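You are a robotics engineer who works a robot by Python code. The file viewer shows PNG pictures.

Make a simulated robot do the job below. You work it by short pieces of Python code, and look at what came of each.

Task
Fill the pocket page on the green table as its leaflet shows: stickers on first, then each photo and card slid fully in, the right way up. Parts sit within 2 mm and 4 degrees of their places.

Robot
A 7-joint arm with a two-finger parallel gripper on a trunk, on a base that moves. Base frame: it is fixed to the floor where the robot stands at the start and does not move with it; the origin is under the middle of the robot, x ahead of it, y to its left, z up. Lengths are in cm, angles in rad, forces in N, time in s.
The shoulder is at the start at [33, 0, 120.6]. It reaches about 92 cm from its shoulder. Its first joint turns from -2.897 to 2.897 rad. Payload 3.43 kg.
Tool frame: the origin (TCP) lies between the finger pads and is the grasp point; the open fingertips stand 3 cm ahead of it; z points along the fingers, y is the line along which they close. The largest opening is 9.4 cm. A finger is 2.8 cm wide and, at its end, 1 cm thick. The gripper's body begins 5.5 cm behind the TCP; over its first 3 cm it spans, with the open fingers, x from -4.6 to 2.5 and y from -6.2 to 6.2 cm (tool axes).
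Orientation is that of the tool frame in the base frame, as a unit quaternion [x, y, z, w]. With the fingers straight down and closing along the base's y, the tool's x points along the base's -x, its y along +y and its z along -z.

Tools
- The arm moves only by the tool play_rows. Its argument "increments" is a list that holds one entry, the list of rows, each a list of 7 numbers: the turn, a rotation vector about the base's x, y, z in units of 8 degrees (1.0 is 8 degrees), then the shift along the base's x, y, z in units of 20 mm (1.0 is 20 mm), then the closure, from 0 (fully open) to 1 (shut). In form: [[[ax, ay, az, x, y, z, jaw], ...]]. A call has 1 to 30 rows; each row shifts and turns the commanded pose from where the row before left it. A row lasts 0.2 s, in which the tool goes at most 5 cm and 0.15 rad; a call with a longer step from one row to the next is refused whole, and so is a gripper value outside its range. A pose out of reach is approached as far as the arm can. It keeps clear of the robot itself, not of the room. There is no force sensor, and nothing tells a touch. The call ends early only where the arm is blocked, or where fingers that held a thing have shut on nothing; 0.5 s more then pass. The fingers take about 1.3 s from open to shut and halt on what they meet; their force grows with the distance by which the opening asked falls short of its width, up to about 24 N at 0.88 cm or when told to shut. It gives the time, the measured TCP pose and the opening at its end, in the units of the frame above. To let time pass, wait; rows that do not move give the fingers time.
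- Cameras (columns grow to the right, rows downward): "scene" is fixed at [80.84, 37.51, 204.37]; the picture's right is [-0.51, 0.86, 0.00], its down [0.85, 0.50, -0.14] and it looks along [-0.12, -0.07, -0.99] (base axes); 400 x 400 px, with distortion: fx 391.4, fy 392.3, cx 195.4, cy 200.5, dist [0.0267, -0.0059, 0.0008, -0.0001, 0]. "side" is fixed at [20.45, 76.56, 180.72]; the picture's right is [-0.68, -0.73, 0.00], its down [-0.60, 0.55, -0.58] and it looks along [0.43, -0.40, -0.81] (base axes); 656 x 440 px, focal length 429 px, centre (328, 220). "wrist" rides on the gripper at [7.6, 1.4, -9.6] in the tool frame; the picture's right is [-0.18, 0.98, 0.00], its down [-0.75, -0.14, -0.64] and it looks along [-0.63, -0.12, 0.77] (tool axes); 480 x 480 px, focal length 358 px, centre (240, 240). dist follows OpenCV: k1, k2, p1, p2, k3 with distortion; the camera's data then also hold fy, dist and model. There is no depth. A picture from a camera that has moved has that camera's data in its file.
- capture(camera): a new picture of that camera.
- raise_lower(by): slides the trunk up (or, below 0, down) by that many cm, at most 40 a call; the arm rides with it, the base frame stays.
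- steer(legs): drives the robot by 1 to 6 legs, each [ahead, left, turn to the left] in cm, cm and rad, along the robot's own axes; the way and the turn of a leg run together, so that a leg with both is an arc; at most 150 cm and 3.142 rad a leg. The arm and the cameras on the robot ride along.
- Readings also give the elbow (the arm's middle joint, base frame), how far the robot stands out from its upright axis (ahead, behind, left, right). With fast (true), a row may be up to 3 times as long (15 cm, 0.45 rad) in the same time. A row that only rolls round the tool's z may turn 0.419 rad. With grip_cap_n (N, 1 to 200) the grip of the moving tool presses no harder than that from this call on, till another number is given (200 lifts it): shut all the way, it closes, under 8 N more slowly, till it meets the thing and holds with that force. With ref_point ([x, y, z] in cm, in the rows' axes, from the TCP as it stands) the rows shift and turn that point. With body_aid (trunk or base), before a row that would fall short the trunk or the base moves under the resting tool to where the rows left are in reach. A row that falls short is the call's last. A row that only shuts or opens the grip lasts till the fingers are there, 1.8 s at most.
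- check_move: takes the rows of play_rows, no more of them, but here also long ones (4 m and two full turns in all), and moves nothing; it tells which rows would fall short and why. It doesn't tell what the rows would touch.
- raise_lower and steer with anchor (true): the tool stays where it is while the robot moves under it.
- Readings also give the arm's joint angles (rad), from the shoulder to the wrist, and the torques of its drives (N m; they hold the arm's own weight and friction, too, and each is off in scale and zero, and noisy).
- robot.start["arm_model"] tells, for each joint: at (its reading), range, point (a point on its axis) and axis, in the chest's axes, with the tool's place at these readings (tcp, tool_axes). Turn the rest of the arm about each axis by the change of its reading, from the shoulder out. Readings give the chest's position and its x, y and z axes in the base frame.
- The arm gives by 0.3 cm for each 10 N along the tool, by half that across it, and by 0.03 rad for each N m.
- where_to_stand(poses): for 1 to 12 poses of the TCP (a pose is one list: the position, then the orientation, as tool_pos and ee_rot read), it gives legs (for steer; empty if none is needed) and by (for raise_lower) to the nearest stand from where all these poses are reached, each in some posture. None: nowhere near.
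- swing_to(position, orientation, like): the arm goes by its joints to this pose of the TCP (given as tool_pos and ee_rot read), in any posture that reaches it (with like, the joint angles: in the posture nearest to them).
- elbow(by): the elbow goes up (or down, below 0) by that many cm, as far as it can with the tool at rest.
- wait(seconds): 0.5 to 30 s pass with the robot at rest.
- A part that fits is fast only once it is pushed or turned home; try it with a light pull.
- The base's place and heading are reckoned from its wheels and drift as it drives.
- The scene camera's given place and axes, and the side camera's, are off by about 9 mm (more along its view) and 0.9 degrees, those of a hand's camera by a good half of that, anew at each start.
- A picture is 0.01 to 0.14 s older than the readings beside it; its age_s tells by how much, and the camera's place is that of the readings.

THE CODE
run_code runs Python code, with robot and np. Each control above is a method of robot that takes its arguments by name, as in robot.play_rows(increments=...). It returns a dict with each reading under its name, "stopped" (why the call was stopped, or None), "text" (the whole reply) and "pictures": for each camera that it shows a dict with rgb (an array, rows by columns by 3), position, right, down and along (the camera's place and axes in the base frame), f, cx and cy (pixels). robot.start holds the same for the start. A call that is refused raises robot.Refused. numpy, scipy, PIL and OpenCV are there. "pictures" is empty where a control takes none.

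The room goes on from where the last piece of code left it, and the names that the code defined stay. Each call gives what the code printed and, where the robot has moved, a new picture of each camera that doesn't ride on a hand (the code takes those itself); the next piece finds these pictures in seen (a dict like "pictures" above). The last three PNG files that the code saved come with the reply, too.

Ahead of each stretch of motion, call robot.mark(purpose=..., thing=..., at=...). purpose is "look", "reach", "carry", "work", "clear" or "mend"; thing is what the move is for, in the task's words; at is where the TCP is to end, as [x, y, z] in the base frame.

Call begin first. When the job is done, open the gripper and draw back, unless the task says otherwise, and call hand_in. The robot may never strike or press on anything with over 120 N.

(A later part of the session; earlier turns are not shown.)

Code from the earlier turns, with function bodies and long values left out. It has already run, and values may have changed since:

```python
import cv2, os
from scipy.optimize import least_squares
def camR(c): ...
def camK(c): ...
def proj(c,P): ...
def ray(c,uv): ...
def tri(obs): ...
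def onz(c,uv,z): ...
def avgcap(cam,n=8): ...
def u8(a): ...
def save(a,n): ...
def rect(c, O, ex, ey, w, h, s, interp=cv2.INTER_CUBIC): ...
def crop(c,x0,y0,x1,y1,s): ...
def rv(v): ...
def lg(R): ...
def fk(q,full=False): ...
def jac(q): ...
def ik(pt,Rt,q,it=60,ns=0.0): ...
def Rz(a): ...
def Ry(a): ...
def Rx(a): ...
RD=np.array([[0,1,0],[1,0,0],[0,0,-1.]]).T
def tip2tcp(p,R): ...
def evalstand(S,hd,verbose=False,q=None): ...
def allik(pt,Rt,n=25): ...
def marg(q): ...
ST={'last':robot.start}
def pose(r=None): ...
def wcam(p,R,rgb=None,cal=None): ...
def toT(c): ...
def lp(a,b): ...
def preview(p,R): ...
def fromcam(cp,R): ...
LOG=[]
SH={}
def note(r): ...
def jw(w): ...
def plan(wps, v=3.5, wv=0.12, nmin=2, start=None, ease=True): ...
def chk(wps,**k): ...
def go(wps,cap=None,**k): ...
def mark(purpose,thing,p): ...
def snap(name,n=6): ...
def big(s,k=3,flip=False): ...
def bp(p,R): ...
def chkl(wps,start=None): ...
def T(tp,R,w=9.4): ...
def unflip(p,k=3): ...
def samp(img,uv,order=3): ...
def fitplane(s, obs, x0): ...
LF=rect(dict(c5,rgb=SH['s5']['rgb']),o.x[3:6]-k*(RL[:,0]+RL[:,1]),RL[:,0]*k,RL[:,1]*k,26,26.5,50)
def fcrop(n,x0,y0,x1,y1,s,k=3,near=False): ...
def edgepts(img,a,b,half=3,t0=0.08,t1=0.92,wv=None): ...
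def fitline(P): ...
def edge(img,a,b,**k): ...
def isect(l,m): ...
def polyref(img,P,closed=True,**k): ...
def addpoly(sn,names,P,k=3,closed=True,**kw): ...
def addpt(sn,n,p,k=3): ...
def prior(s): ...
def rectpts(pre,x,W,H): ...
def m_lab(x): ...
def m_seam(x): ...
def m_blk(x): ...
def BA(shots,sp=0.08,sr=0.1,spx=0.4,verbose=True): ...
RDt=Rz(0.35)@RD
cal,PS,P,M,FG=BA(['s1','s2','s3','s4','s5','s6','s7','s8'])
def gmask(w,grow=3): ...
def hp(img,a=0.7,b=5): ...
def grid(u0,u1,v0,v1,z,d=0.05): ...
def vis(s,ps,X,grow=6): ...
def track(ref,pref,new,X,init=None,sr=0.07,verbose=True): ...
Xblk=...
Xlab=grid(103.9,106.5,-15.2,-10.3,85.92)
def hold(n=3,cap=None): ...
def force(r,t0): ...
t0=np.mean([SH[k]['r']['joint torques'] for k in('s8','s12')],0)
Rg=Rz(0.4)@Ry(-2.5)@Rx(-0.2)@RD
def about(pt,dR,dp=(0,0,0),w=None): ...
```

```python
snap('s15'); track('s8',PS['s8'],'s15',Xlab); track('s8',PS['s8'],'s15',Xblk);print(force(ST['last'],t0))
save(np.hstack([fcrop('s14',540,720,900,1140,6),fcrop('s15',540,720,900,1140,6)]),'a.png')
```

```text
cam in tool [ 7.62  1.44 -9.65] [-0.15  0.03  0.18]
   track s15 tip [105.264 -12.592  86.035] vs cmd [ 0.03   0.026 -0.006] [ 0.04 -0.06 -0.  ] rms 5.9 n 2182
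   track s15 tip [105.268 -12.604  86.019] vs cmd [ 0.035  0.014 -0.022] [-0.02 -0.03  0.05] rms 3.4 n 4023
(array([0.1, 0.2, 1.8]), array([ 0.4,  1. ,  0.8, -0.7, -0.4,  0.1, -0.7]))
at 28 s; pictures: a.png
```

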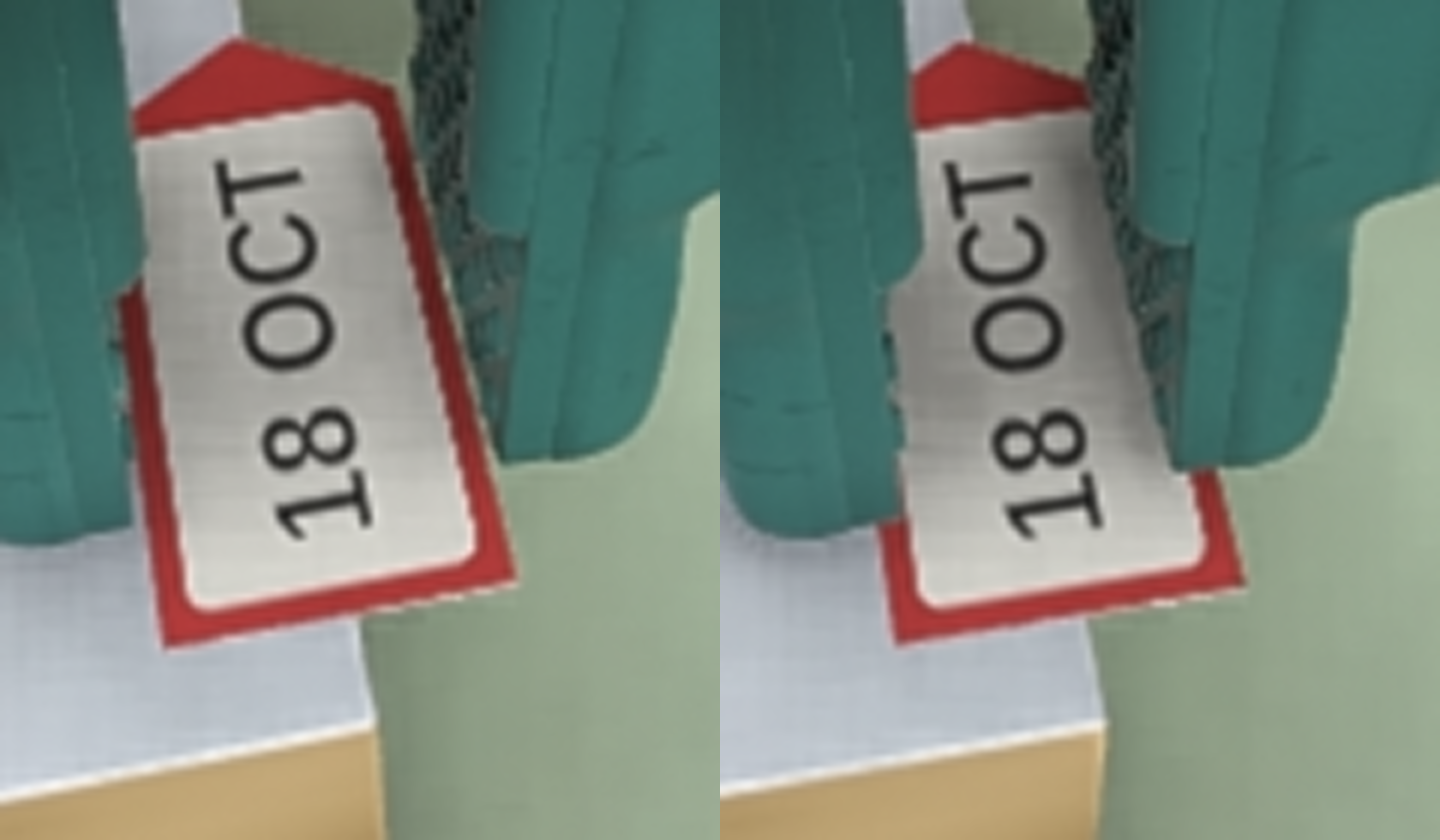

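```python
def go(wps,cap=None,**k):
    rows,e=plan(wps,**k); kw={} if cap is None else {'grip_cap_n':cap}
    for i in range(0,len(rows),30):
        r=robot.play_rows(increments=[rows[i:i+30]],**kw)
        if r['stopped']: 
            ST['cmd']=pose(r)+(e[2],); note(r); raise RuntimeError('stopped')
    ST['cmd']=e; return note(r)
mark('mend','label sticker',tip2tcp([105.2,-12.55,85.9],RDt))
Rg=Rz(0.35)@Ry(-0.7)@RD
go([T([105.18,-12.6,86.25],Rg,2.8)],v=1,cap=20)
go([T([105.18,-12.6,85.86],Rg,2.8)],v=1); snap('s16'); track('s8',PS['s8'],'s16',np.vstack([Xblk,Xlab])); print(force(ST['last'],t0))
```

```text
t 28.7 tip [105.17 -12.48  86.27] w 2.78 stop None err [-0.03  0.13  0.02] rot [-0.19 -0.25 -0.11]
   q [-0.923, 1.344, 1.538, 1.201, -1.339, -1.503, 0.894] tq [-0.27, 22.88, -7.6, 2.79, -1.18, 0.15, 0.21] chest [45.93, 13.93, 120.5]
t 29.4 tip [105.27 -12.49  85.97] w 2.75 stop None err [0.08 0.12 0.11] rot [-0.19 -0.25 -0.11]
   q [-0.92, 1.34, 1.539, 1.194, -1.335, -1.501, 0.895] tq [-0.55, 22.07, -6.87, 2.6, -0.84, 0.38, 0.18] chest [45.91, 13.93, 120.51]
   cam in tool [ 7.49  1.37 -9.67] [-0.06  0.01  0.09]
   track s16 tip [105.231 -12.601  85.96 ] vs cmd [ 0.051 -0.001  0.1  ] [-0.15 -0.27 -0.02] rms 3.9 n 9670
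(array([-0.9,  0.1,  3. ]), array([-1.6,  0.4,  0.7,  1.1, -0.5,  0.7,  0.7]))
at 29 s; pictures: scene, side
```

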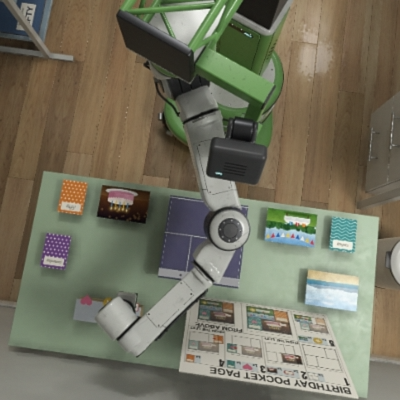

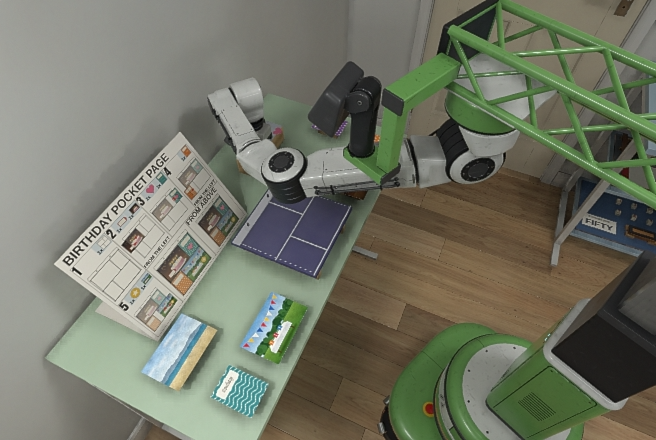

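```python
Rg=Rz(0.35)@Ry(-0.7)@Rx(0.1)@RD
go([T([105.16,-12.6,85.86],Rg,1.3)],v=1,cap=20); snap('s17',2); print(force(ST['last'],t0))
try:
    go([T([105.16,-12.6,86.08],Rg,1.3)],v=1,nmin=1)
except RuntimeError: pass
snap('s18',2); print(force(ST['last'],t0))
for k in('s17','s18'): track('s8',PS['s8'],k,Xlab); track('s8',PS['s8'],k,Xblk)
save(np.hstack([fcrop('s17',540,720,900,1140,6),fcrop('s18',540,720,900,1140,6)]),'a.png')
```

```text
t 30.6 tip [105.24 -12.51  85.97] w 2.19 stop None err [0.06 0.1  0.11] rot [-0.16 -0.45 -0.11]
   q [-0.922, 1.34, 1.539, 1.199, -1.333, -1.499, 0.892] tq [0.11, 22.13, -6.81, 2.1, -0.82, 0.32, 0.09] chest [45.91, 13.92, 120.51]
   cam in tool [ 7.46  1.43 -9.55] [ 0.01 -0.    0.18]
(array([-0.8,  0.1,  3.2]), array([ 0.6,  0.8,  0.6, -0.8, -0.3,  0. , -1.1]))
t 31.0 tip [105.24 -12.51  85.97] w 2.19 stop None err [ 0.06  0.1  -0.11] rot [-0.16 -0.45 -0.11]
   q [-0.922, 1.34, 1.539, 1.199, -1.333, -1.501, 0.892] tq [-0.23, 24.08, -8.67, 2.87, -1.22, 0.1, 0.21] chest [45.93, 13.93, 120.49]
   cam in tool [ 7.46  1.44 -9.55] [0.06 0.   0.17]
(array([ 0.2, -0.3, -2.4]), array([-0.2, -0.2, -0.2,  0.2,  0.1,  0. ,  1.3]))
   track s17 tip [105.192 -12.61   85.96 ] vs cmd [ 0.032 -0.01   0.1  ] [-0.16 -0.45 -0.01] rms 5.0 n 3444
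   track s17 tip [105.207 -12.63   85.926] vs cmd [ 0.047 -0.03   0.066] [-0.25 -0.43 -0.02] rms 4.6 n 4755
   track s18 tip [105.191 -12.61   85.965] vs cmd [ 0.031 -0.01  -0.115] [-0.13 -0.42 -0.06] rms 4.7 n 3430
   track s18 tip [105.203 -12.628  85.935] vs cmd [ 0.043 -0.028 -0.145] [-0.2  -0.37 -0.02] rms 4.3 n 4739
at 31 s; pictures: scene, side, a.png
```

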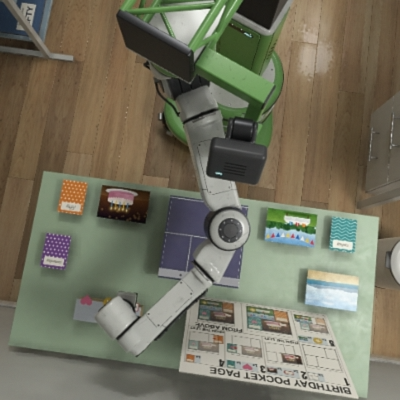

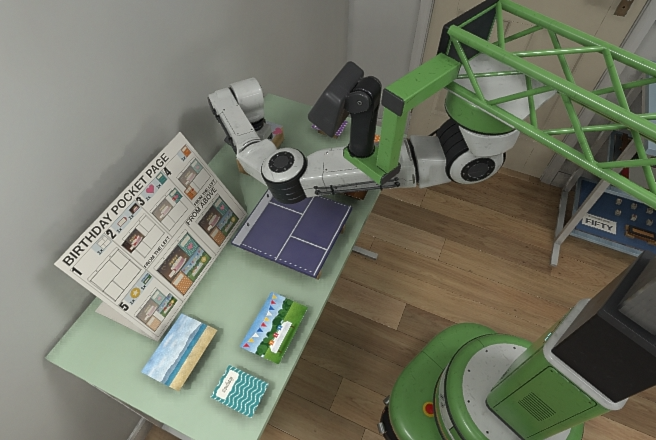

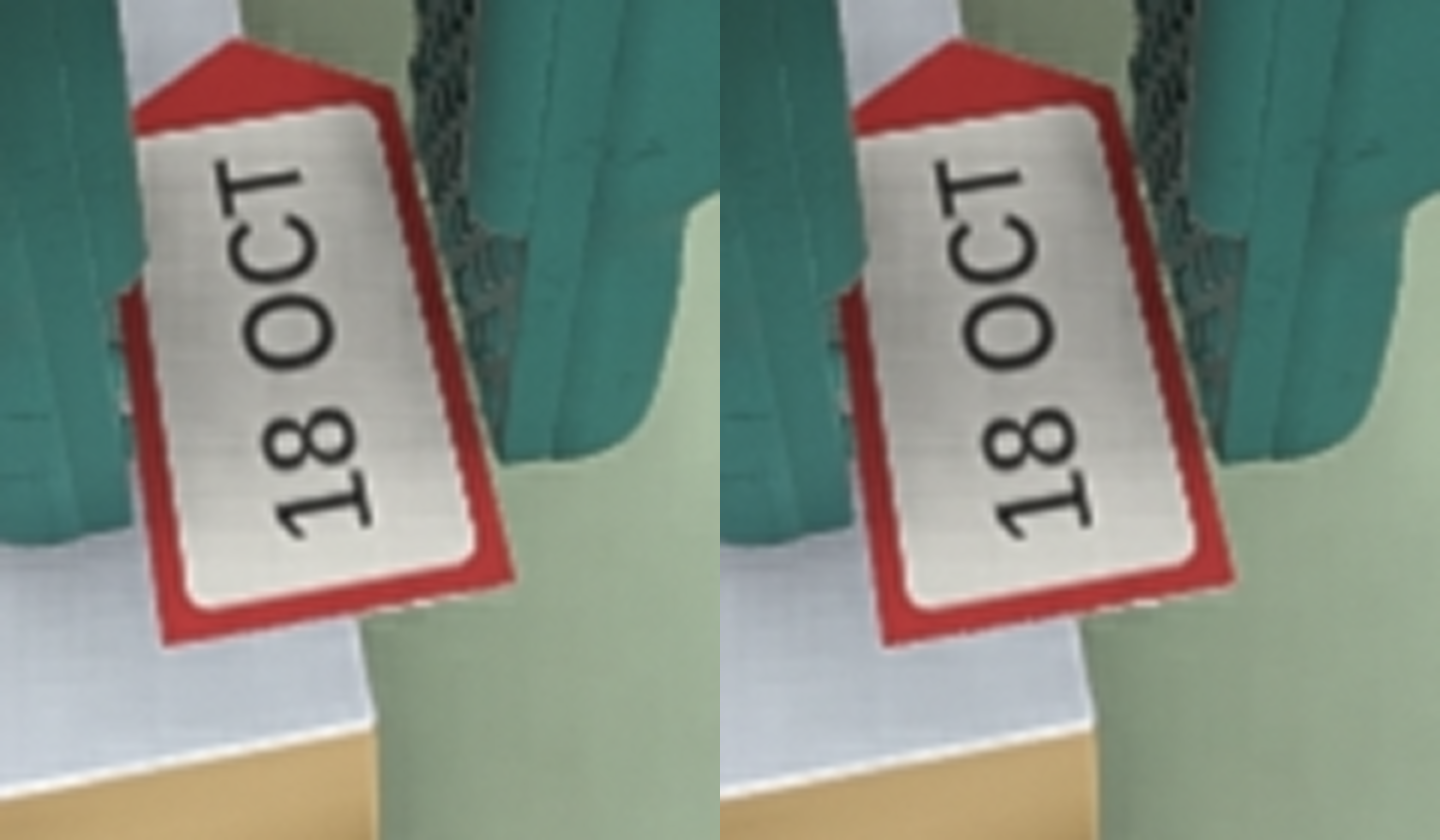

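```python
mark('work','label sticker',tip2tcp([105.2,-12.6,86.7],RDt))
names=[]
for i,z in enumerate((86.28,86.48,86.68)):
    st=False
    try: go([T([105.16,-12.6,z],Rg,1.3)],v=1,nmin=1)
    except RuntimeError: st=True
    F=force(ST['last'],t0)[0]; print(F)
    if st or F[2]>-2: break
snap('s19',3)
track('s8',PS['s8'],'s19',Xlab,init=PS['s18'][0]); track('s8',PS['s8'],'s19',Xblk)
save(np.hstack([fcrop('s18',540,720,900,1140,6),fcrop('s19',540,720,900,1140,6)]),'a.png')
```

```text
t 31.7 tip [105.01 -12.59  86.37] w 1.42 stop stopped in row 1: the held thing left the tool; the commanded pose is now the measured one err [0. 0. 0.] rot [0. 0. 0.]
   q [-0.923, 1.342, 1.538, 1.204, -1.335, -1.506, 0.89] tq [-0.58, 23.58, -7.81, 3.22, -1.06, 0.2, 0.12] chest [45.93, 13.93, 120.5]
[-0.1 -0.2 -0.4]
   cam in tool [ 7.45  1.59 -9.54] [0.05 0.1  0.21]
   track s19 tip [105.118 -12.62   86.239] vs cmd [ 0.107 -0.028 -0.132] [-0.01  0.06  0.05] rms 5.9 n 1919
   track s19 tip [105.121 -12.629  86.228] vs cmd [ 0.109 -0.037 -0.143] [-0.03  0.14  0.08] rms 3.8 n 3706
at 32 s; pictures: scene, side, a.png
```

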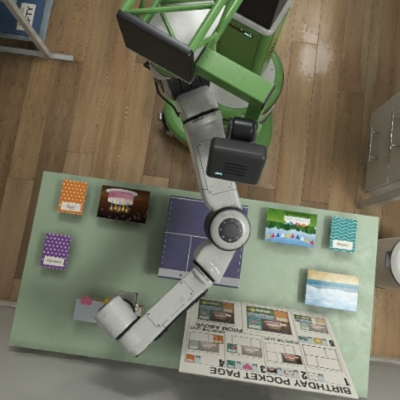

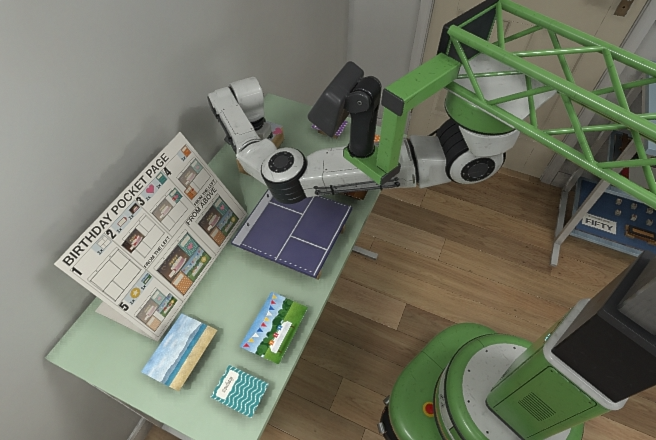

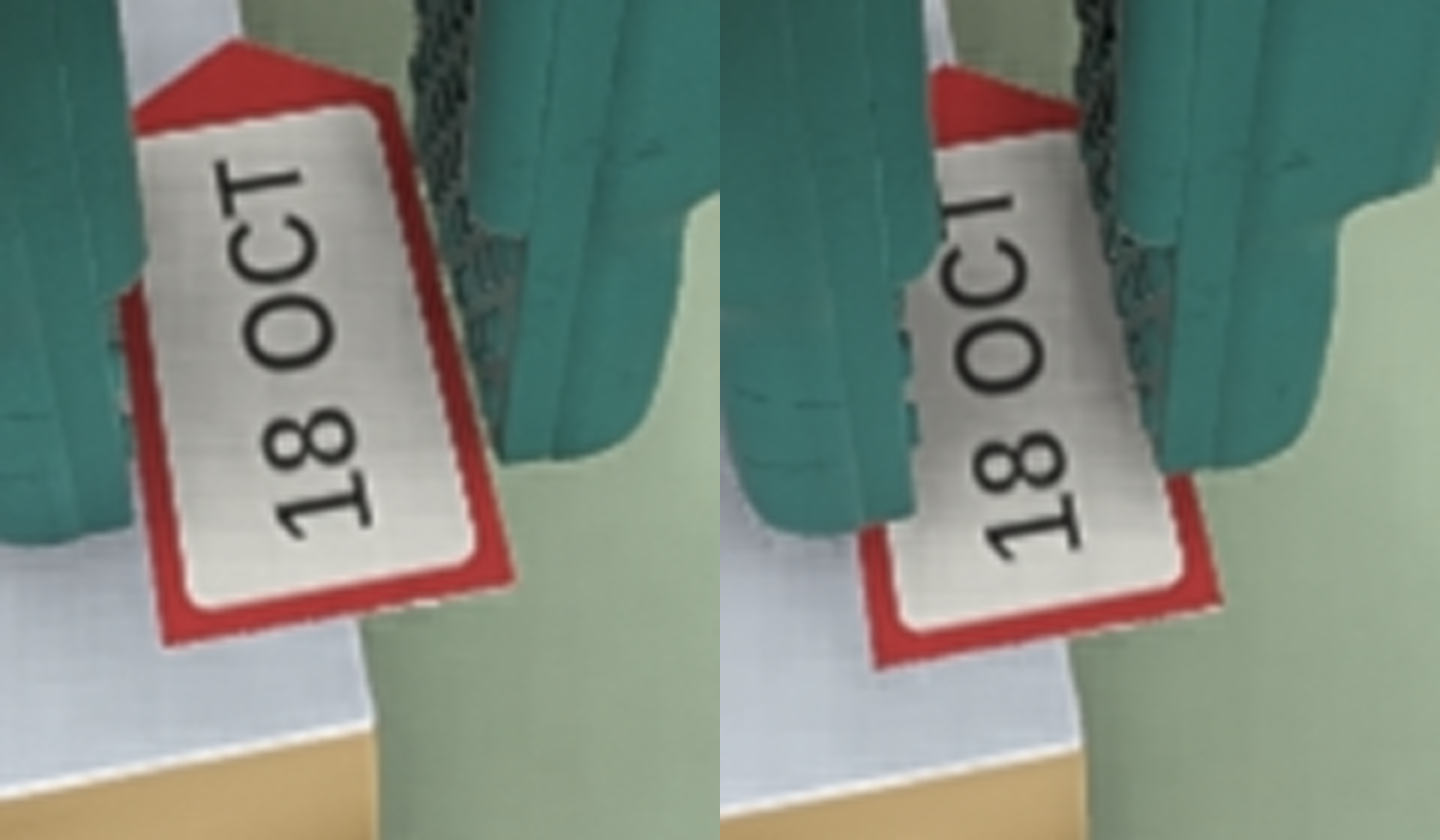

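```python
OFF=np.array([0.108,-0.03,-0.135])
def at(pt,W,R,w): return (np.array(W,float)-OFF-R@np.array(pt,float),R,w)
mark('mend','label sticker',tip2tcp([105.2,-12.55,85.8],RDt))
Rg=Rz(0.35)@Ry(-8.4)@RD
go([at([0,1.09,3],[106.285,-12.6,86.5],Rg,2.8)],v=1,cap=16)
go([at([0,1.09,3],[106.285,-12.6,85.85],Rg,2.8)],v=1); snap('s20'); p,R=track('s8',PS['s8'],'s20',np.vstack([Xblk,Xlab])); print(force(ST['last'],np.array(LOG[-2][0]['joint torques'])),p+R@[0,1.09,3],p+R@[0,1.4,3])
save(fcrop('s20',420,660,960,1200,5),'a.png')
```

```text
t 32.7 tip [105.12 -12.66  86.39] w 2.82 stop None err [ 0.03 -0.09 -0.08] rot [ 0.09  0.19 -0.29]
   q [-0.977, 1.342, 1.552, 1.342, -1.244, -1.436, 0.801] tq [-0.49, 22.93, -8.46, 2.69, -1.09, 0.15, 0.08] chest [45.93, 13.93, 120.5]
t 33.4 tip [105.18 -12.62  85.9 ] w 2.81 stop None err [ 0.09 -0.05  0.08] rot [ 0.09  0.19 -0.29]
   q [-0.976, 1.333, 1.555, 1.335, -1.237, -1.429, 0.805] tq [-0.18, 21.54, -7.65, 3.18, -0.89, 0.36, 0.11] chest [45.92, 13.93, 120.51]
   cam in tool [ 7.58  1.51 -9.5 ] [0.12 0.06 0.02]
   track s20 tip [105.224 -12.641  85.781] vs cmd [ 0.125 -0.064 -0.045] [ 0.05  0.29 -0.12] rms 6.3 n 9769
(array([-0.8,  0.9,  3.1]), array([-0.4, -0.4, -0.1,  2.6,  1.1, -0. ,  0.6])) [106.303212   -12.63678262  85.9342502 ] [106.6101116  -12.6355653   85.97796692]
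at 33 s; pictures: scene, side, a.png
```

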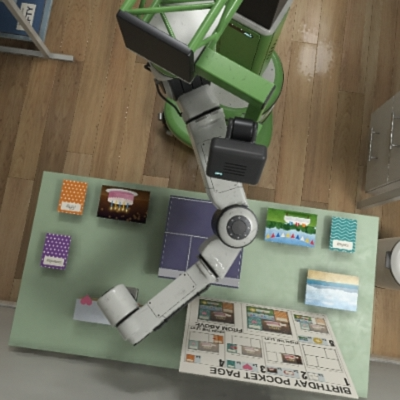

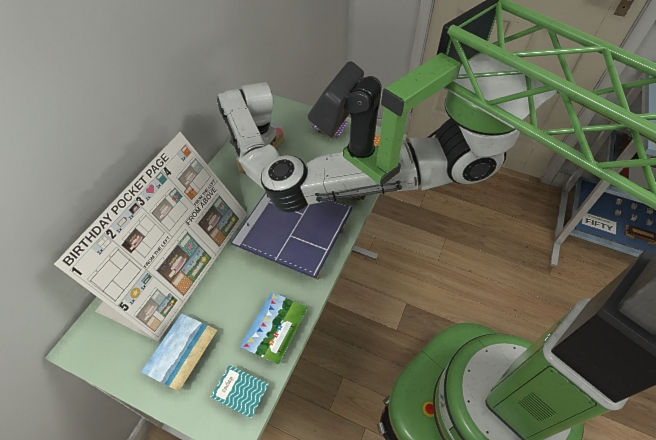

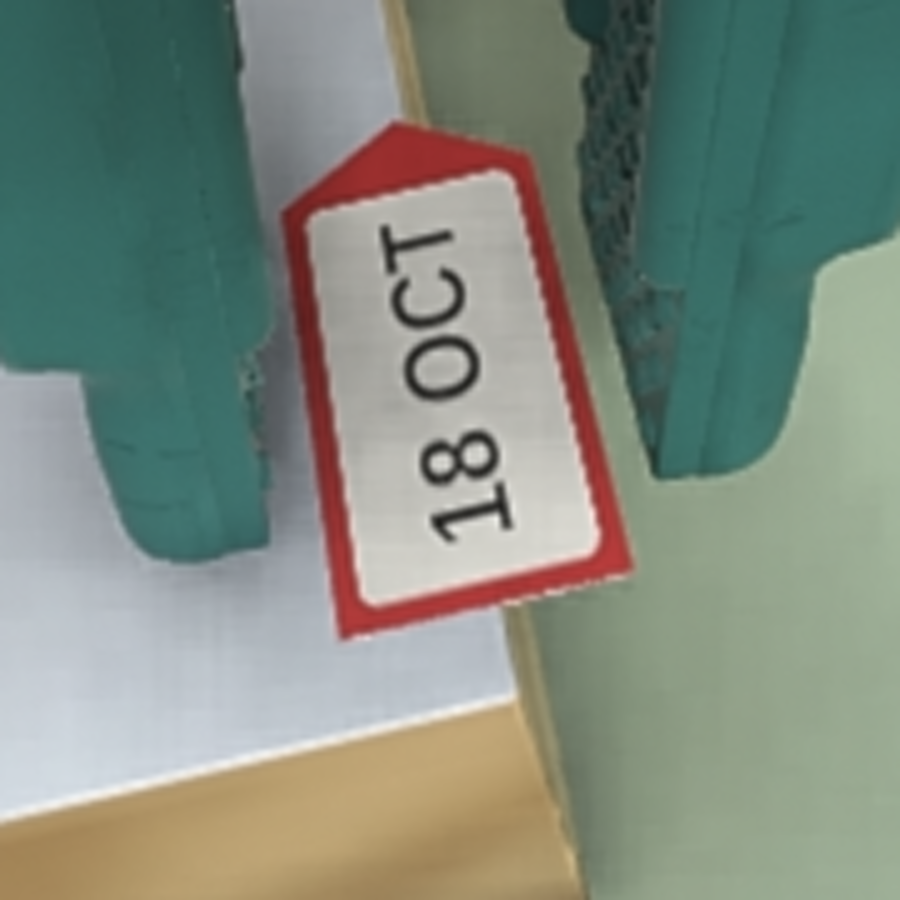

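```python
mark('work','label sticker',tip2tcp([105.2,-12.6,86],RDt))
r=go([about([0,1.09,3],Rz(0.1),[0,0,-0.03],1.5)],cap=16)
if abs(r['gripper_width']-2.18)<0.1:
    try:
        go([about([0,1.09,3],Ry(8.0),[0,0,-0.05])],wv=1,nmin=1,ease=False)
        hold(1,cap=3)
    except RuntimeError: pass
snap('s21',3); print(force(ST['last'],t0))
save(np.hstack([fcrop('s18',540,720,900,1140,6),fcrop('s21',540,720,900,1140,6)]),'a.png')
```

```text
t 34.6 tip [105.15 -12.61  85.93] w 2.13 stop None err [ 0.04 -0.04  0.14] rot [ 0.14 -0.32 -0.13]
   q [-0.981, 1.333, 1.555, 1.346, -1.229, -1.424, 0.796] tq [0.25, 21.14, -6.66, 2.43, -0.88, 0.2, 0.19] chest [45.91, 13.92, 120.51]
t 35.2 tip [105.14 -12.62  85.89] w 1.73 stop None err [ 0.05 -0.04 -0.01] rot [0.03 0.05 0.21]
   q [-0.911, 1.335, 1.527, 1.182, -1.332, -1.518, 0.897] tq [-0.45, 20.24, -5.64, 2.43, -0.67, 0.27, 0.13] chest [45.91, 13.92, 120.52]
t 36.1 tip [104.99 -12.61  86.  ] w 1.58 stop None err [-0.1  -0.05  0.1 ] rot [0.19 0.02 0.05]
   q [-0.915, 1.335, 1.527, 1.187, -1.33, -1.518, 0.895] tq [-0.39, 19.76, -5.62, 2.78, -0.49, 0.56, 0.16] chest [45.9, 13.92, 120.51]
   cam in tool [ 7.61  1.43 -9.62] [ 0.06 -0.15  0.03]
(array([-1.5,  0.6,  7.6]), array([-1.9, -0.4,  0.1,  3.1,  0.4,  0.6,  0.3]))
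at 36 s; pictures: scene, side, a.png
```

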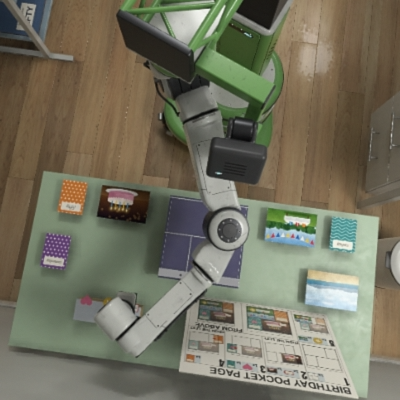

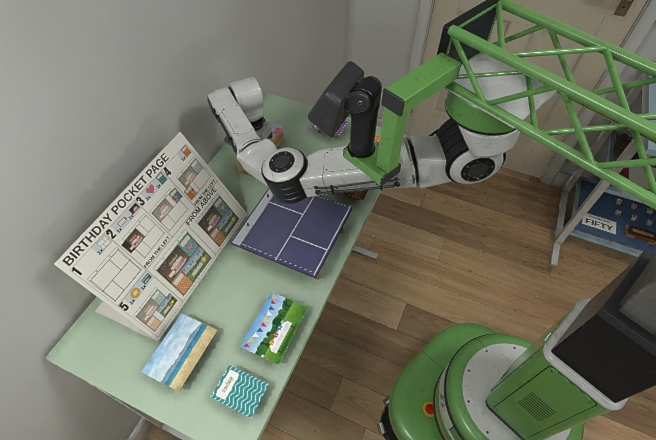

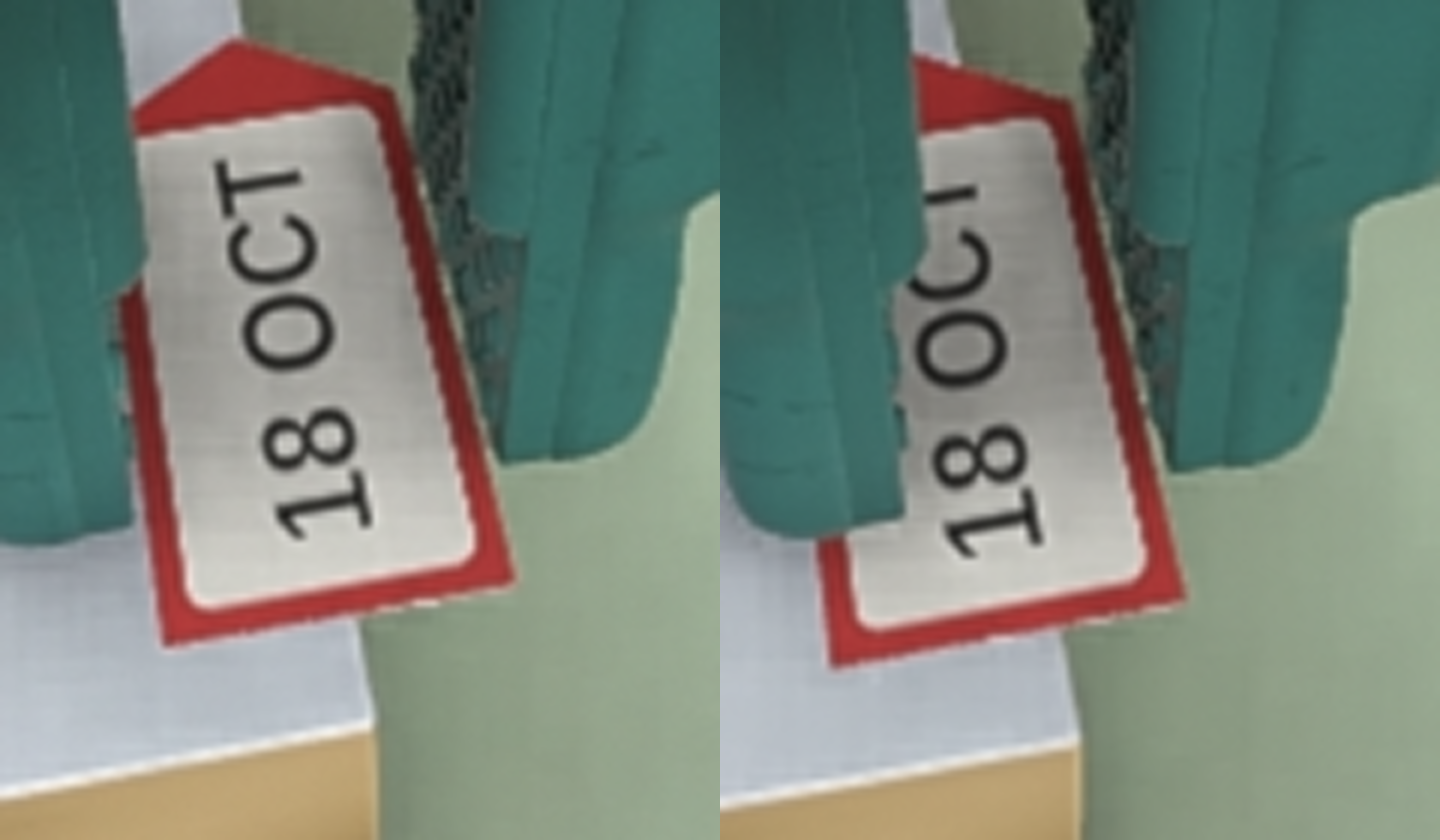

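```python
Xblk2=np.vstack([grid(104.0,106.5,-20.6,-18.1,85.92),grid(110.6,111.6,-14,-10,85.87),grid(105.5,110.8,-10.05,-9.55,85.87)])
pa,Ra=track('s8',PS['s8'],'s21',grid(104.15,106.2,-14.3,-10.55,85.92),init=prior(SH['s21'])[0]-[0.33,0,0]); pb,Rb=track('s8',PS['s8'],'s21',Xblk2)
print((pb+3*Rb[:,2])-(pa+3*Ra[:,2]))
def top(n,u0,u1,v0,v1,z,s=60,ps=None):
    ps=ps or PS.get(n) or prior(SH[n])
    return rect(wcam(*ps,rgb=SH[n]['rgb']),[u1,v1,z],[0,-1,0],[-1,0,0],v1-v0,u1-u0,s)
save(np.vstack([top('s8',103,108,-22,-9,85.9,90),top('s21',103,108,-22,-9,85.9,90)]),'a.png')
```

```text
track s21 tip [104.862 -12.662  85.984] vs cmd [-0.225 -0.084  0.086] [ 0.09 -0.08 -0.21] rms 5.1 n 1599
   track s21 tip [105.107 -12.672  86.023] vs cmd [ 0.02  -0.094  0.126] [0.02 0.06 0.2 ] rms 3.4 n 3798
[ 0.2449573  -0.01012228  0.03967467]
at 36 s; pictures: a.png
```

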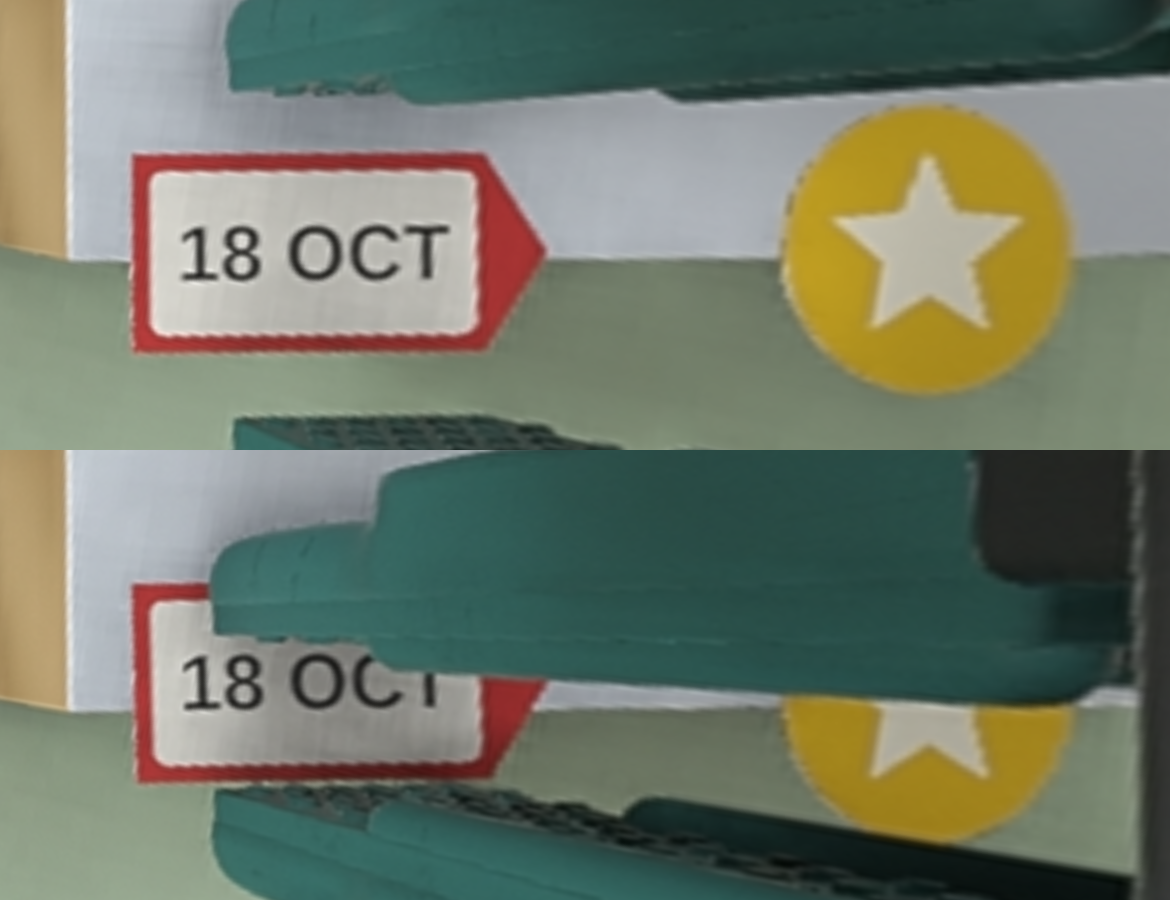

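```python
mark('mend','label sticker',tip2tcp([105.43,-12.55,85.97],RDt))
OFF=np.array([0.07,-0.07,-0.135])
Rg=Rz(0.6)@Ry(-0.3)@RD
p,R,w=ST['cmd']
go([(p+[0,0,0.45],R,w),at([0,0,3],[105.43,-12.55,86.25],Rg,2.8)],v=0.5,cap=8)
tf=np.array(ST['last']['joint torques'])
go([at([0,0,3],[105.43,-12.55,85.93],Rg,2.8)],v=1); snap('s22'); p,R=track('s8',PS['s8'],'s22',Xblk2); print(force(ST['last'],t0),np.degrees(lg(R@RD.T)))
Xlab2=grid(104.15,106.2,-14.3,-10.55,85.92)
track('s8',PS['s8'],'s22',Xlab2,init=p-[0.245,0,0]); PS['s22']=(p,R)
save(fcrop('s22',420,660,960,1200,5),'a.png')
```

```text
t 37.2 tip [105.1  -12.61  86.11] w 1.54 stop stopped in row 1: the held thing left the tool; the commanded pose is now the measured one err [0. 0. 0.] rot [0. 0. 0.]
   q [-0.915, 1.333, 1.527, 1.187, -1.33, -1.518, 0.895] tq [-0.61, 23.27, -7.94, 2.58, -0.9, 0.3, 0.08] chest [45.92, 13.93, 120.5]
Traceback (most recent call last):
  File "code40", line 6, in <module>
    go([(p+[0,0,0.45],R,w),at([0,0,3],[105.43,-12.55,86.25],Rg,2.8)],v=0.5,cap=8)
    ~~^^^^^^^^^^^^^^^^^^^^^^^^^^^^^^^^^^^^^^^^^^^^^^^^^^^^^^^^^^^^^^^^^^^^^^^^^^^
  File "code34", line 7, in go
    ST['cmd']=pose(r)+(e[2],); note(r); raise RuntimeError('stopped')
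                                        ^^^^^^^^^^^^^^^^^^^^^^^^^^^^^
RuntimeError: stopped
at 37 s; pictures: scene, side
```

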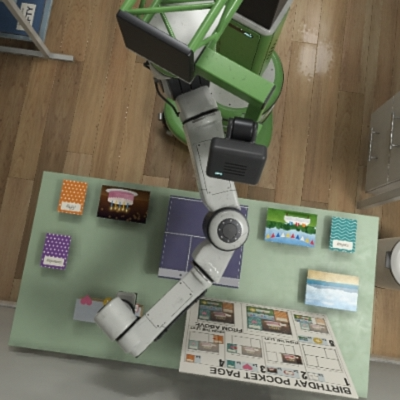

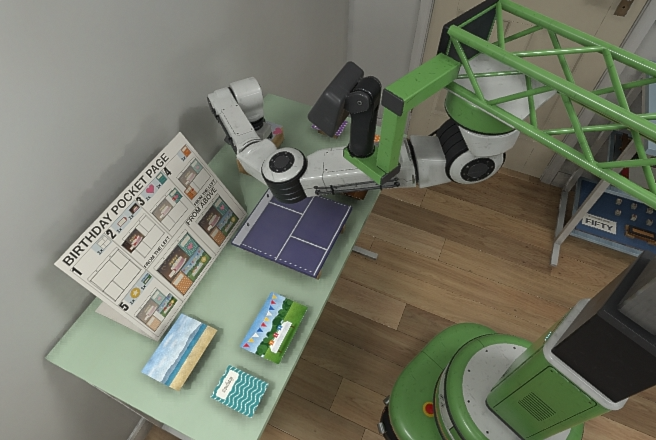

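```python
snap('s22'); Xlab2=grid(104.15,106.2,-14.3,-10.55,85.92)
p,R=track('s8',PS['s8'],'s22',Xblk2); print(np.degrees(lg(R@RD.T)))
track('s8',PS['s8'],'s22',Xlab2,init=p-[0.245,0,0]); PS['s22']=(p,R)
```

```text
cam in tool [ 7.58  1.29 -9.52] [-0.07 -0.01  0.02]
   track s22 tip [105.11  -12.671  86.   ] vs cmd [ 0.008 -0.063 -0.11 ] [-0.07 -0.02  0.12] rms 3.4 n 3805
[ 0.05988053 -0.21157755  0.61722235]
   track s22 tip [104.865 -12.656  86.016] vs cmd [-0.237 -0.047 -0.094] [-0.06 -0.09 -0.11] rms 4.9 n 1573
at 37 s; pictures: none, as the robot has not moved
```

```python
OFF=np.array([0.01,-0.06,-0.10])
Rg=Rz(0.6)@Ry(-0.25)@RD
p,R,w=ST['cmd']
go([(p+[0,0,0.4],R,w),at([0,0,3],[105.43,-12.55,86.3],Rg,2.8)],v=0.45,cap=8)
go([at([0,0,3],[105.43,-12.55,85.92],Rg,2.8)],v=1); snap('s23'); p,R=track('s8',PS['s8'],'s23',Xblk2); print(force(ST['last'],t0),np.degrees(lg(R@RD.T)))
track('s8',PS['s8'],'s23',Xlab2,init=p-[0.245,0,0]); PS['s23']=(p,R)
save(fcrop('s23',420,660,960,1200,5),'a.png')
```

```text
t 38.4 tip [105.38 -12.48  86.37] w 2.83 stop None err [-0.04  0.01 -0.03] rot [-0.06 -0.07 -0.1 ]
   q [-0.909, 1.337, 1.52, 1.173, -1.332, -1.524, 0.904] tq [0.49, 23.22, -7.67, 2.92, -1.05, 0.2, 0.1] chest [45.93, 13.93, 120.5]
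t 39.3 tip [105.36 -12.55  86.  ] w 2.83 stop None err [-0.06 -0.06 -0.02] rot [ 0.03 -0.   -0.04]
   q [-0.908, 1.333, 1.522, 1.169, -1.328, -1.52, 0.908] tq [-0.7, 22.97, -7.73, 3.17, -1.09, 0.18, 0.07] chest [45.93, 13.93, 120.5]
   cam in tool [ 7.48  1.52 -9.54] [-0.1   0.08  0.07]
   track s23 tip [105.47  -12.584  85.968] vs cmd [ 0.05  -0.094 -0.052] [ 0.05  0.01 -0.03] rms 2.2 n 5160
(array([ 0.1, -0.1,  0.1]), array([-1.9, -0.1,  0.4,  2.1, -0.1,  0.7, -1.5])) [ 0.05310497 -0.24375251  0.57391193]
   track s23 tip [105.229 -12.573  85.982] vs cmd [-0.191 -0.083 -0.038] [ 0.07  0.   -0.29] rms 3.1 n 3075
at 39 s; pictures: scene, side, a.png
```

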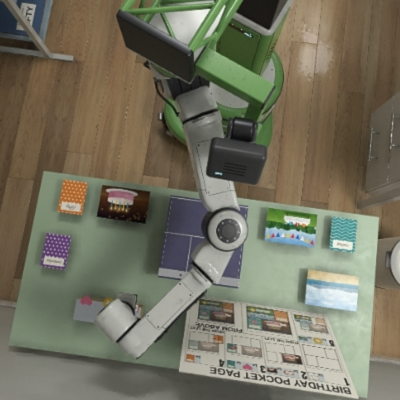

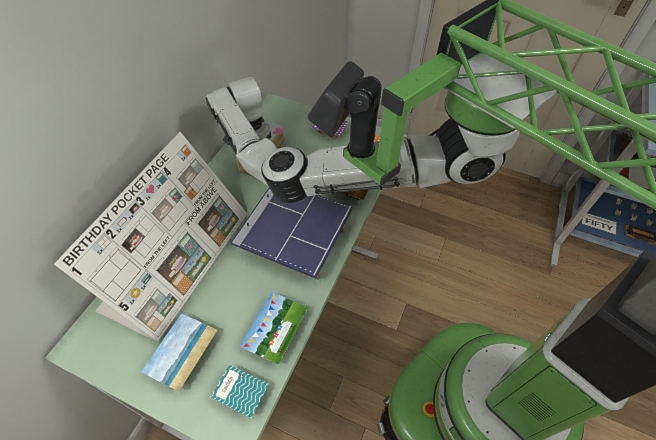

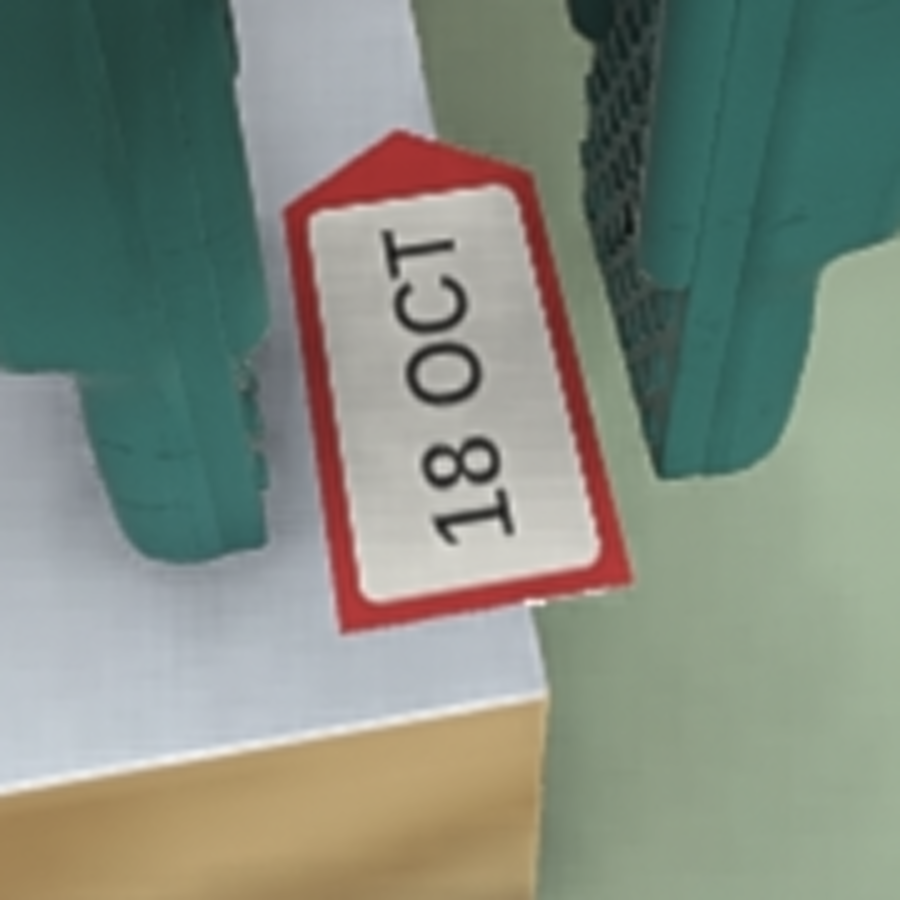

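```python
def cardrect(n,x,W,H,s=50,m=1.0,ps=None):
    # picture of a card in its own frame: origin top-left of margin
    ps=ps or PS.get(n) or prior(SH[n]); R=Rz(x[3])
    return rect(wcam(*ps,rgb=SH[n]['rgb']),np.array(x[:3])+R@[H/2+m,W/2+m,0],-R[:,1],-R[:,0],W+2*m,H+2*m,s)
CK=cardrect('s2',M['cake'],15.2,10.2)
def regaff(A,B,mask,t,sg=(4,2)):
    # map A px -> B px, scale+shift+rotation, free colour map
    ys,xs=np.nonzero(mask[::2,::2]); X=np.c_[xs*2+.5,ys*2+.5]; c=X.mean(0); x=np.array([t[0],t[1],0,0,0,0.])
    for g in sg:
        a=samp(hp(A,g,20),X,1); I=hp(B,g,20); Q=np.linalg.qr(np.c_[a,np.ones(len(a))])[0]
        def mp(x,X): return X+x[:2]+(X-c)@np.array([[x[2],x[3]],[x[4],x[5]]]).T/300
        def f(x):
            b=samp(I,mp(x,X),1); return (b-Q@(Q.T@b)).ravel()/np.linalg.norm(b-b.mean(0))*100
        x=least_squares(f,x,jac=lambda x:np.stack([(f(x+e*.3)-f(x-e*.3))/.6 for e in np.eye(6)],1),max_nfev=20).x
    print(x.round(2),np.linalg.norm(f(x)).round(1)); return lambda X:mp(x,np.array(X,float))
mk=np.zeros(LF.shape[:2],bool); mk[195:660,120:800]=True; mk[470:640,120:415]=False
mp=regaff(LF,CK,mk,(430-451,305-422))
labL=mp([(150.5,498),(150.5,610),(384,554),(349,498),(349,610)]); print((labL-[430,305])/50)
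print((mp([(66,163),(836,682)])-[430,305])/50)
save(np.vstack([cv2.resize(LF[470:700,40:440],None,fx=3,fy=3,interpolation=cv2.INTER_CUBIC)]),'a.png'); save(CK,'b.png')
```

```text
[ -21.93 -119.9    -3.96    0.38   -0.33   -3.66] 12.6
[[-5.93502296  1.4465941 ]
 [-5.93216912  3.65928553]
 [-1.32519099  2.54777877]
 [-2.01738527  1.44220665]
 [-2.01453143  3.65489809]]
[[-7.61126876 -5.16985633]
 [ 7.59883748  5.06657843]]
at 39 s; pictures: a.png, b.png
```

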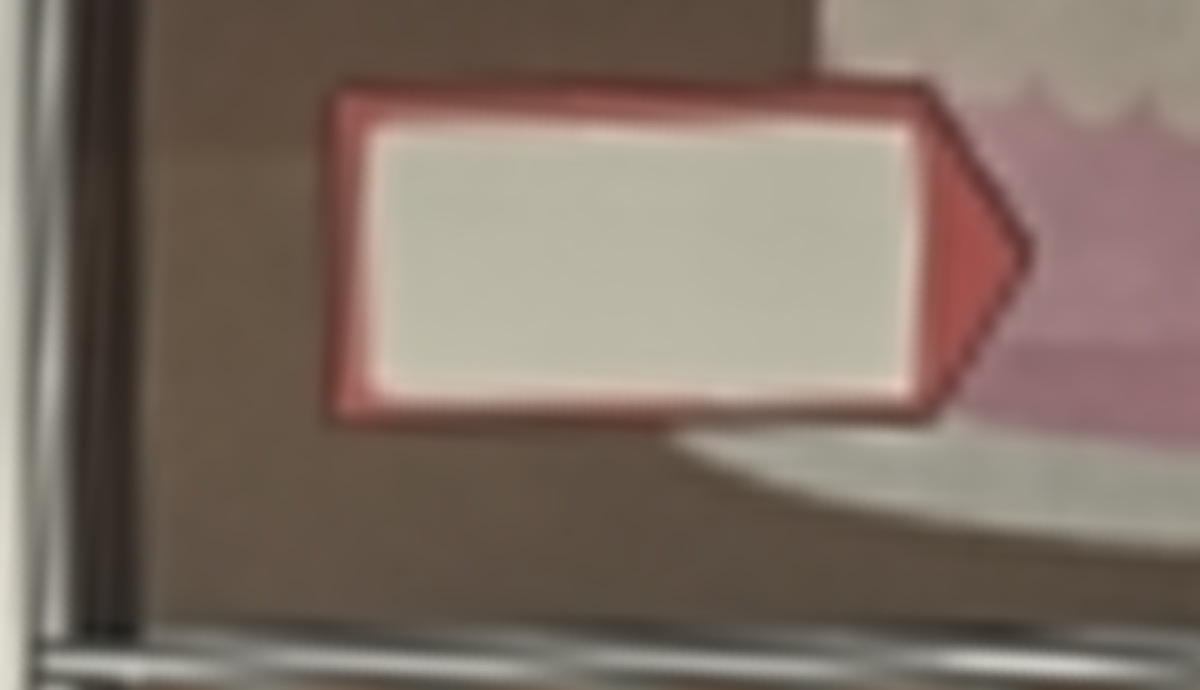

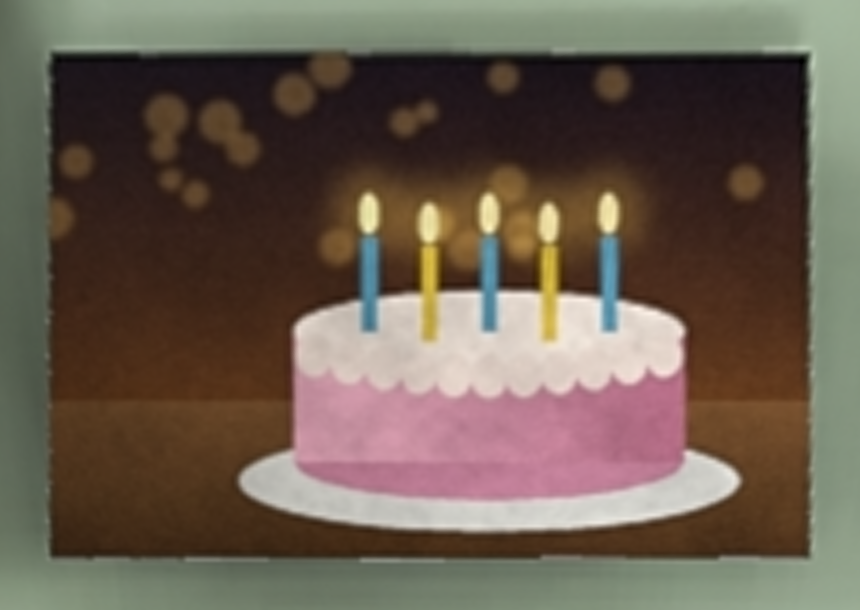

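```python
mark('reach','label sticker',tip2tcp([105.43,-12.55,85.97],RDt))
r=go([at([0,0,3],[105.41,-12.55,85.89],Rg,1.85)],v=1,cap=3); snap('s24',2)
if abs(r['gripper_width']-2.2)<0.1:
    mark('carry','label sticker',tip2tcp([72.98,-16.5,83.62],RDt))
    try: go([at([0,0,3],[105.41,-12.55,86.35],Rg,1.85)],v=0.3)
    except RuntimeError: pass
snap('s25',2); print(force(ST['last'],t0))
save(np.hstack([fcrop('s24',540,720,900,1140,6),fcrop('s25',540,720,900,1140,6)]),'a.png')
```

```text
t 41.2 tip [105.35 -12.49  86.  ] w 2.20 stop None err [-0.06  0.    0.01] rot [-0.1  -0.23  0.06]
   q [-0.911, 1.332, 1.52, 1.173, -1.326, -1.518, 0.906] tq [-0.19, 21.58, -5.82, 3.36, -1.23, -0.18, 0.15] chest [45.92, 13.93, 120.51]
   cam in tool [ 7.52  1.48 -9.55] [0.08 0.09 0.18]
t 41.9 tip [105.27 -12.48  86.44] w 2.20 stop None err [-0.13  0.01 -0.01] rot [-0.13  0.03 -0.04]
   q [-0.911, 1.333, 1.515, 1.175, -1.33, -1.527, 0.906] tq [0.33, 24.05, -7.97, 2.59, -1.24, 0.04, 0.18] chest [45.92, 13.93, 120.5]
   cam in tool [ 7.54  1.51 -9.51] [-0.    0.08  0.06]
(array([ 0.5, -0.1, -1.2]), array([ 1.4,  1.6,  1.1, -1. , -0.2, -0.2,  0.7]))
at 42 s; pictures: scene, side, a.png
```

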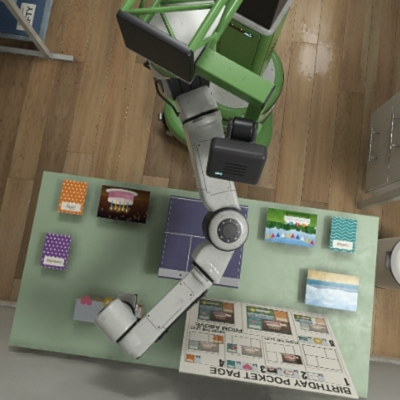

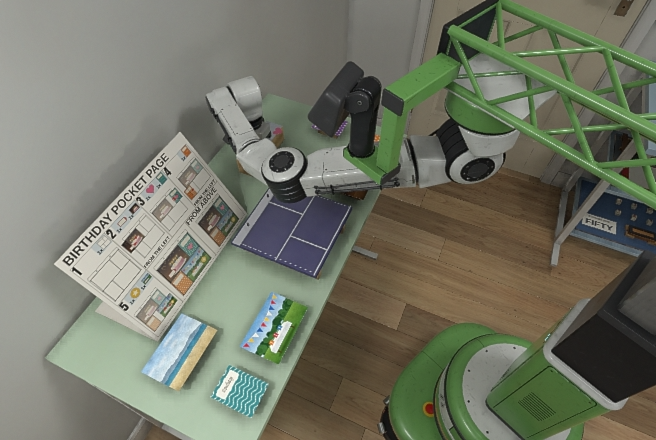

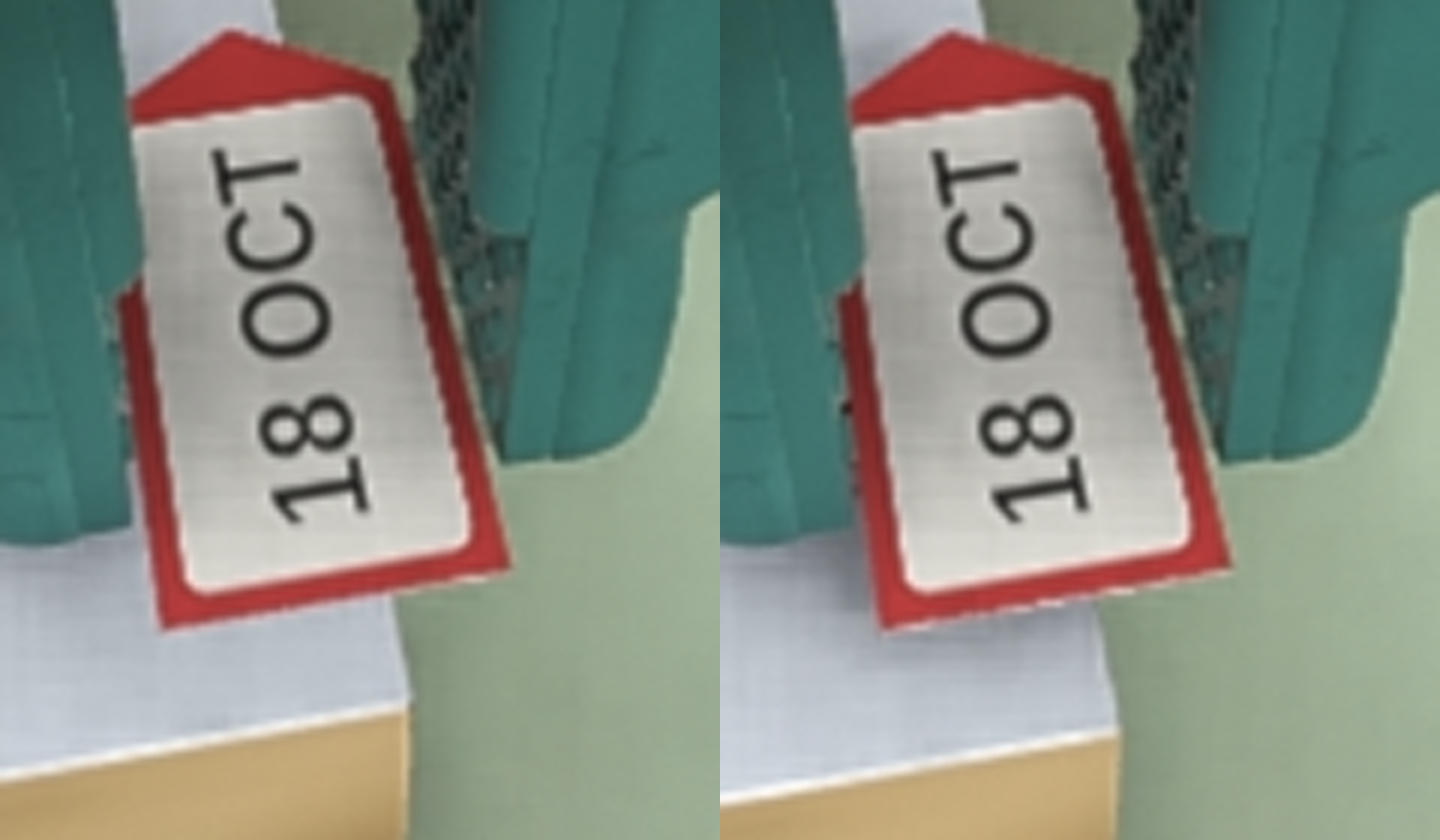

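```python
Rp=Rz(0.3)@RD
wp=[at([0,0,3],[102.5,-12.9,87.3],Rp,1.85),at([0,0,3],[78,-16,86],Rp,1.85),at([0,0,3],[72.98,-16.5,84.4],Rp,1.85)]
r=chk(wp)
if 'every row' in r['text']:
    go(wp); snap('s26',3); save(big(SH['s26'],3,True),'a.png')
```

```text
12 rows: every row is in reach
t 44.7 tip [ 73.02 -16.43  84.44] w 2.20 stop None err [ 0.03  0.01 -0.06] rot [-0.06 -0.32  0.26]
   q [-1.175, 1.19, 1.778, 2.293, -1.147, -1.672, 0.033] tq [0.1, 13.4, -6.45, 4.25, -1.23, -0.02, 0.18] chest [45.94, 13.84, 120.56]
   cam in tool [ 7.51  1.38 -9.38] [0.08 0.19 0.14]
at 45 s; pictures: scene, side, a.png
```

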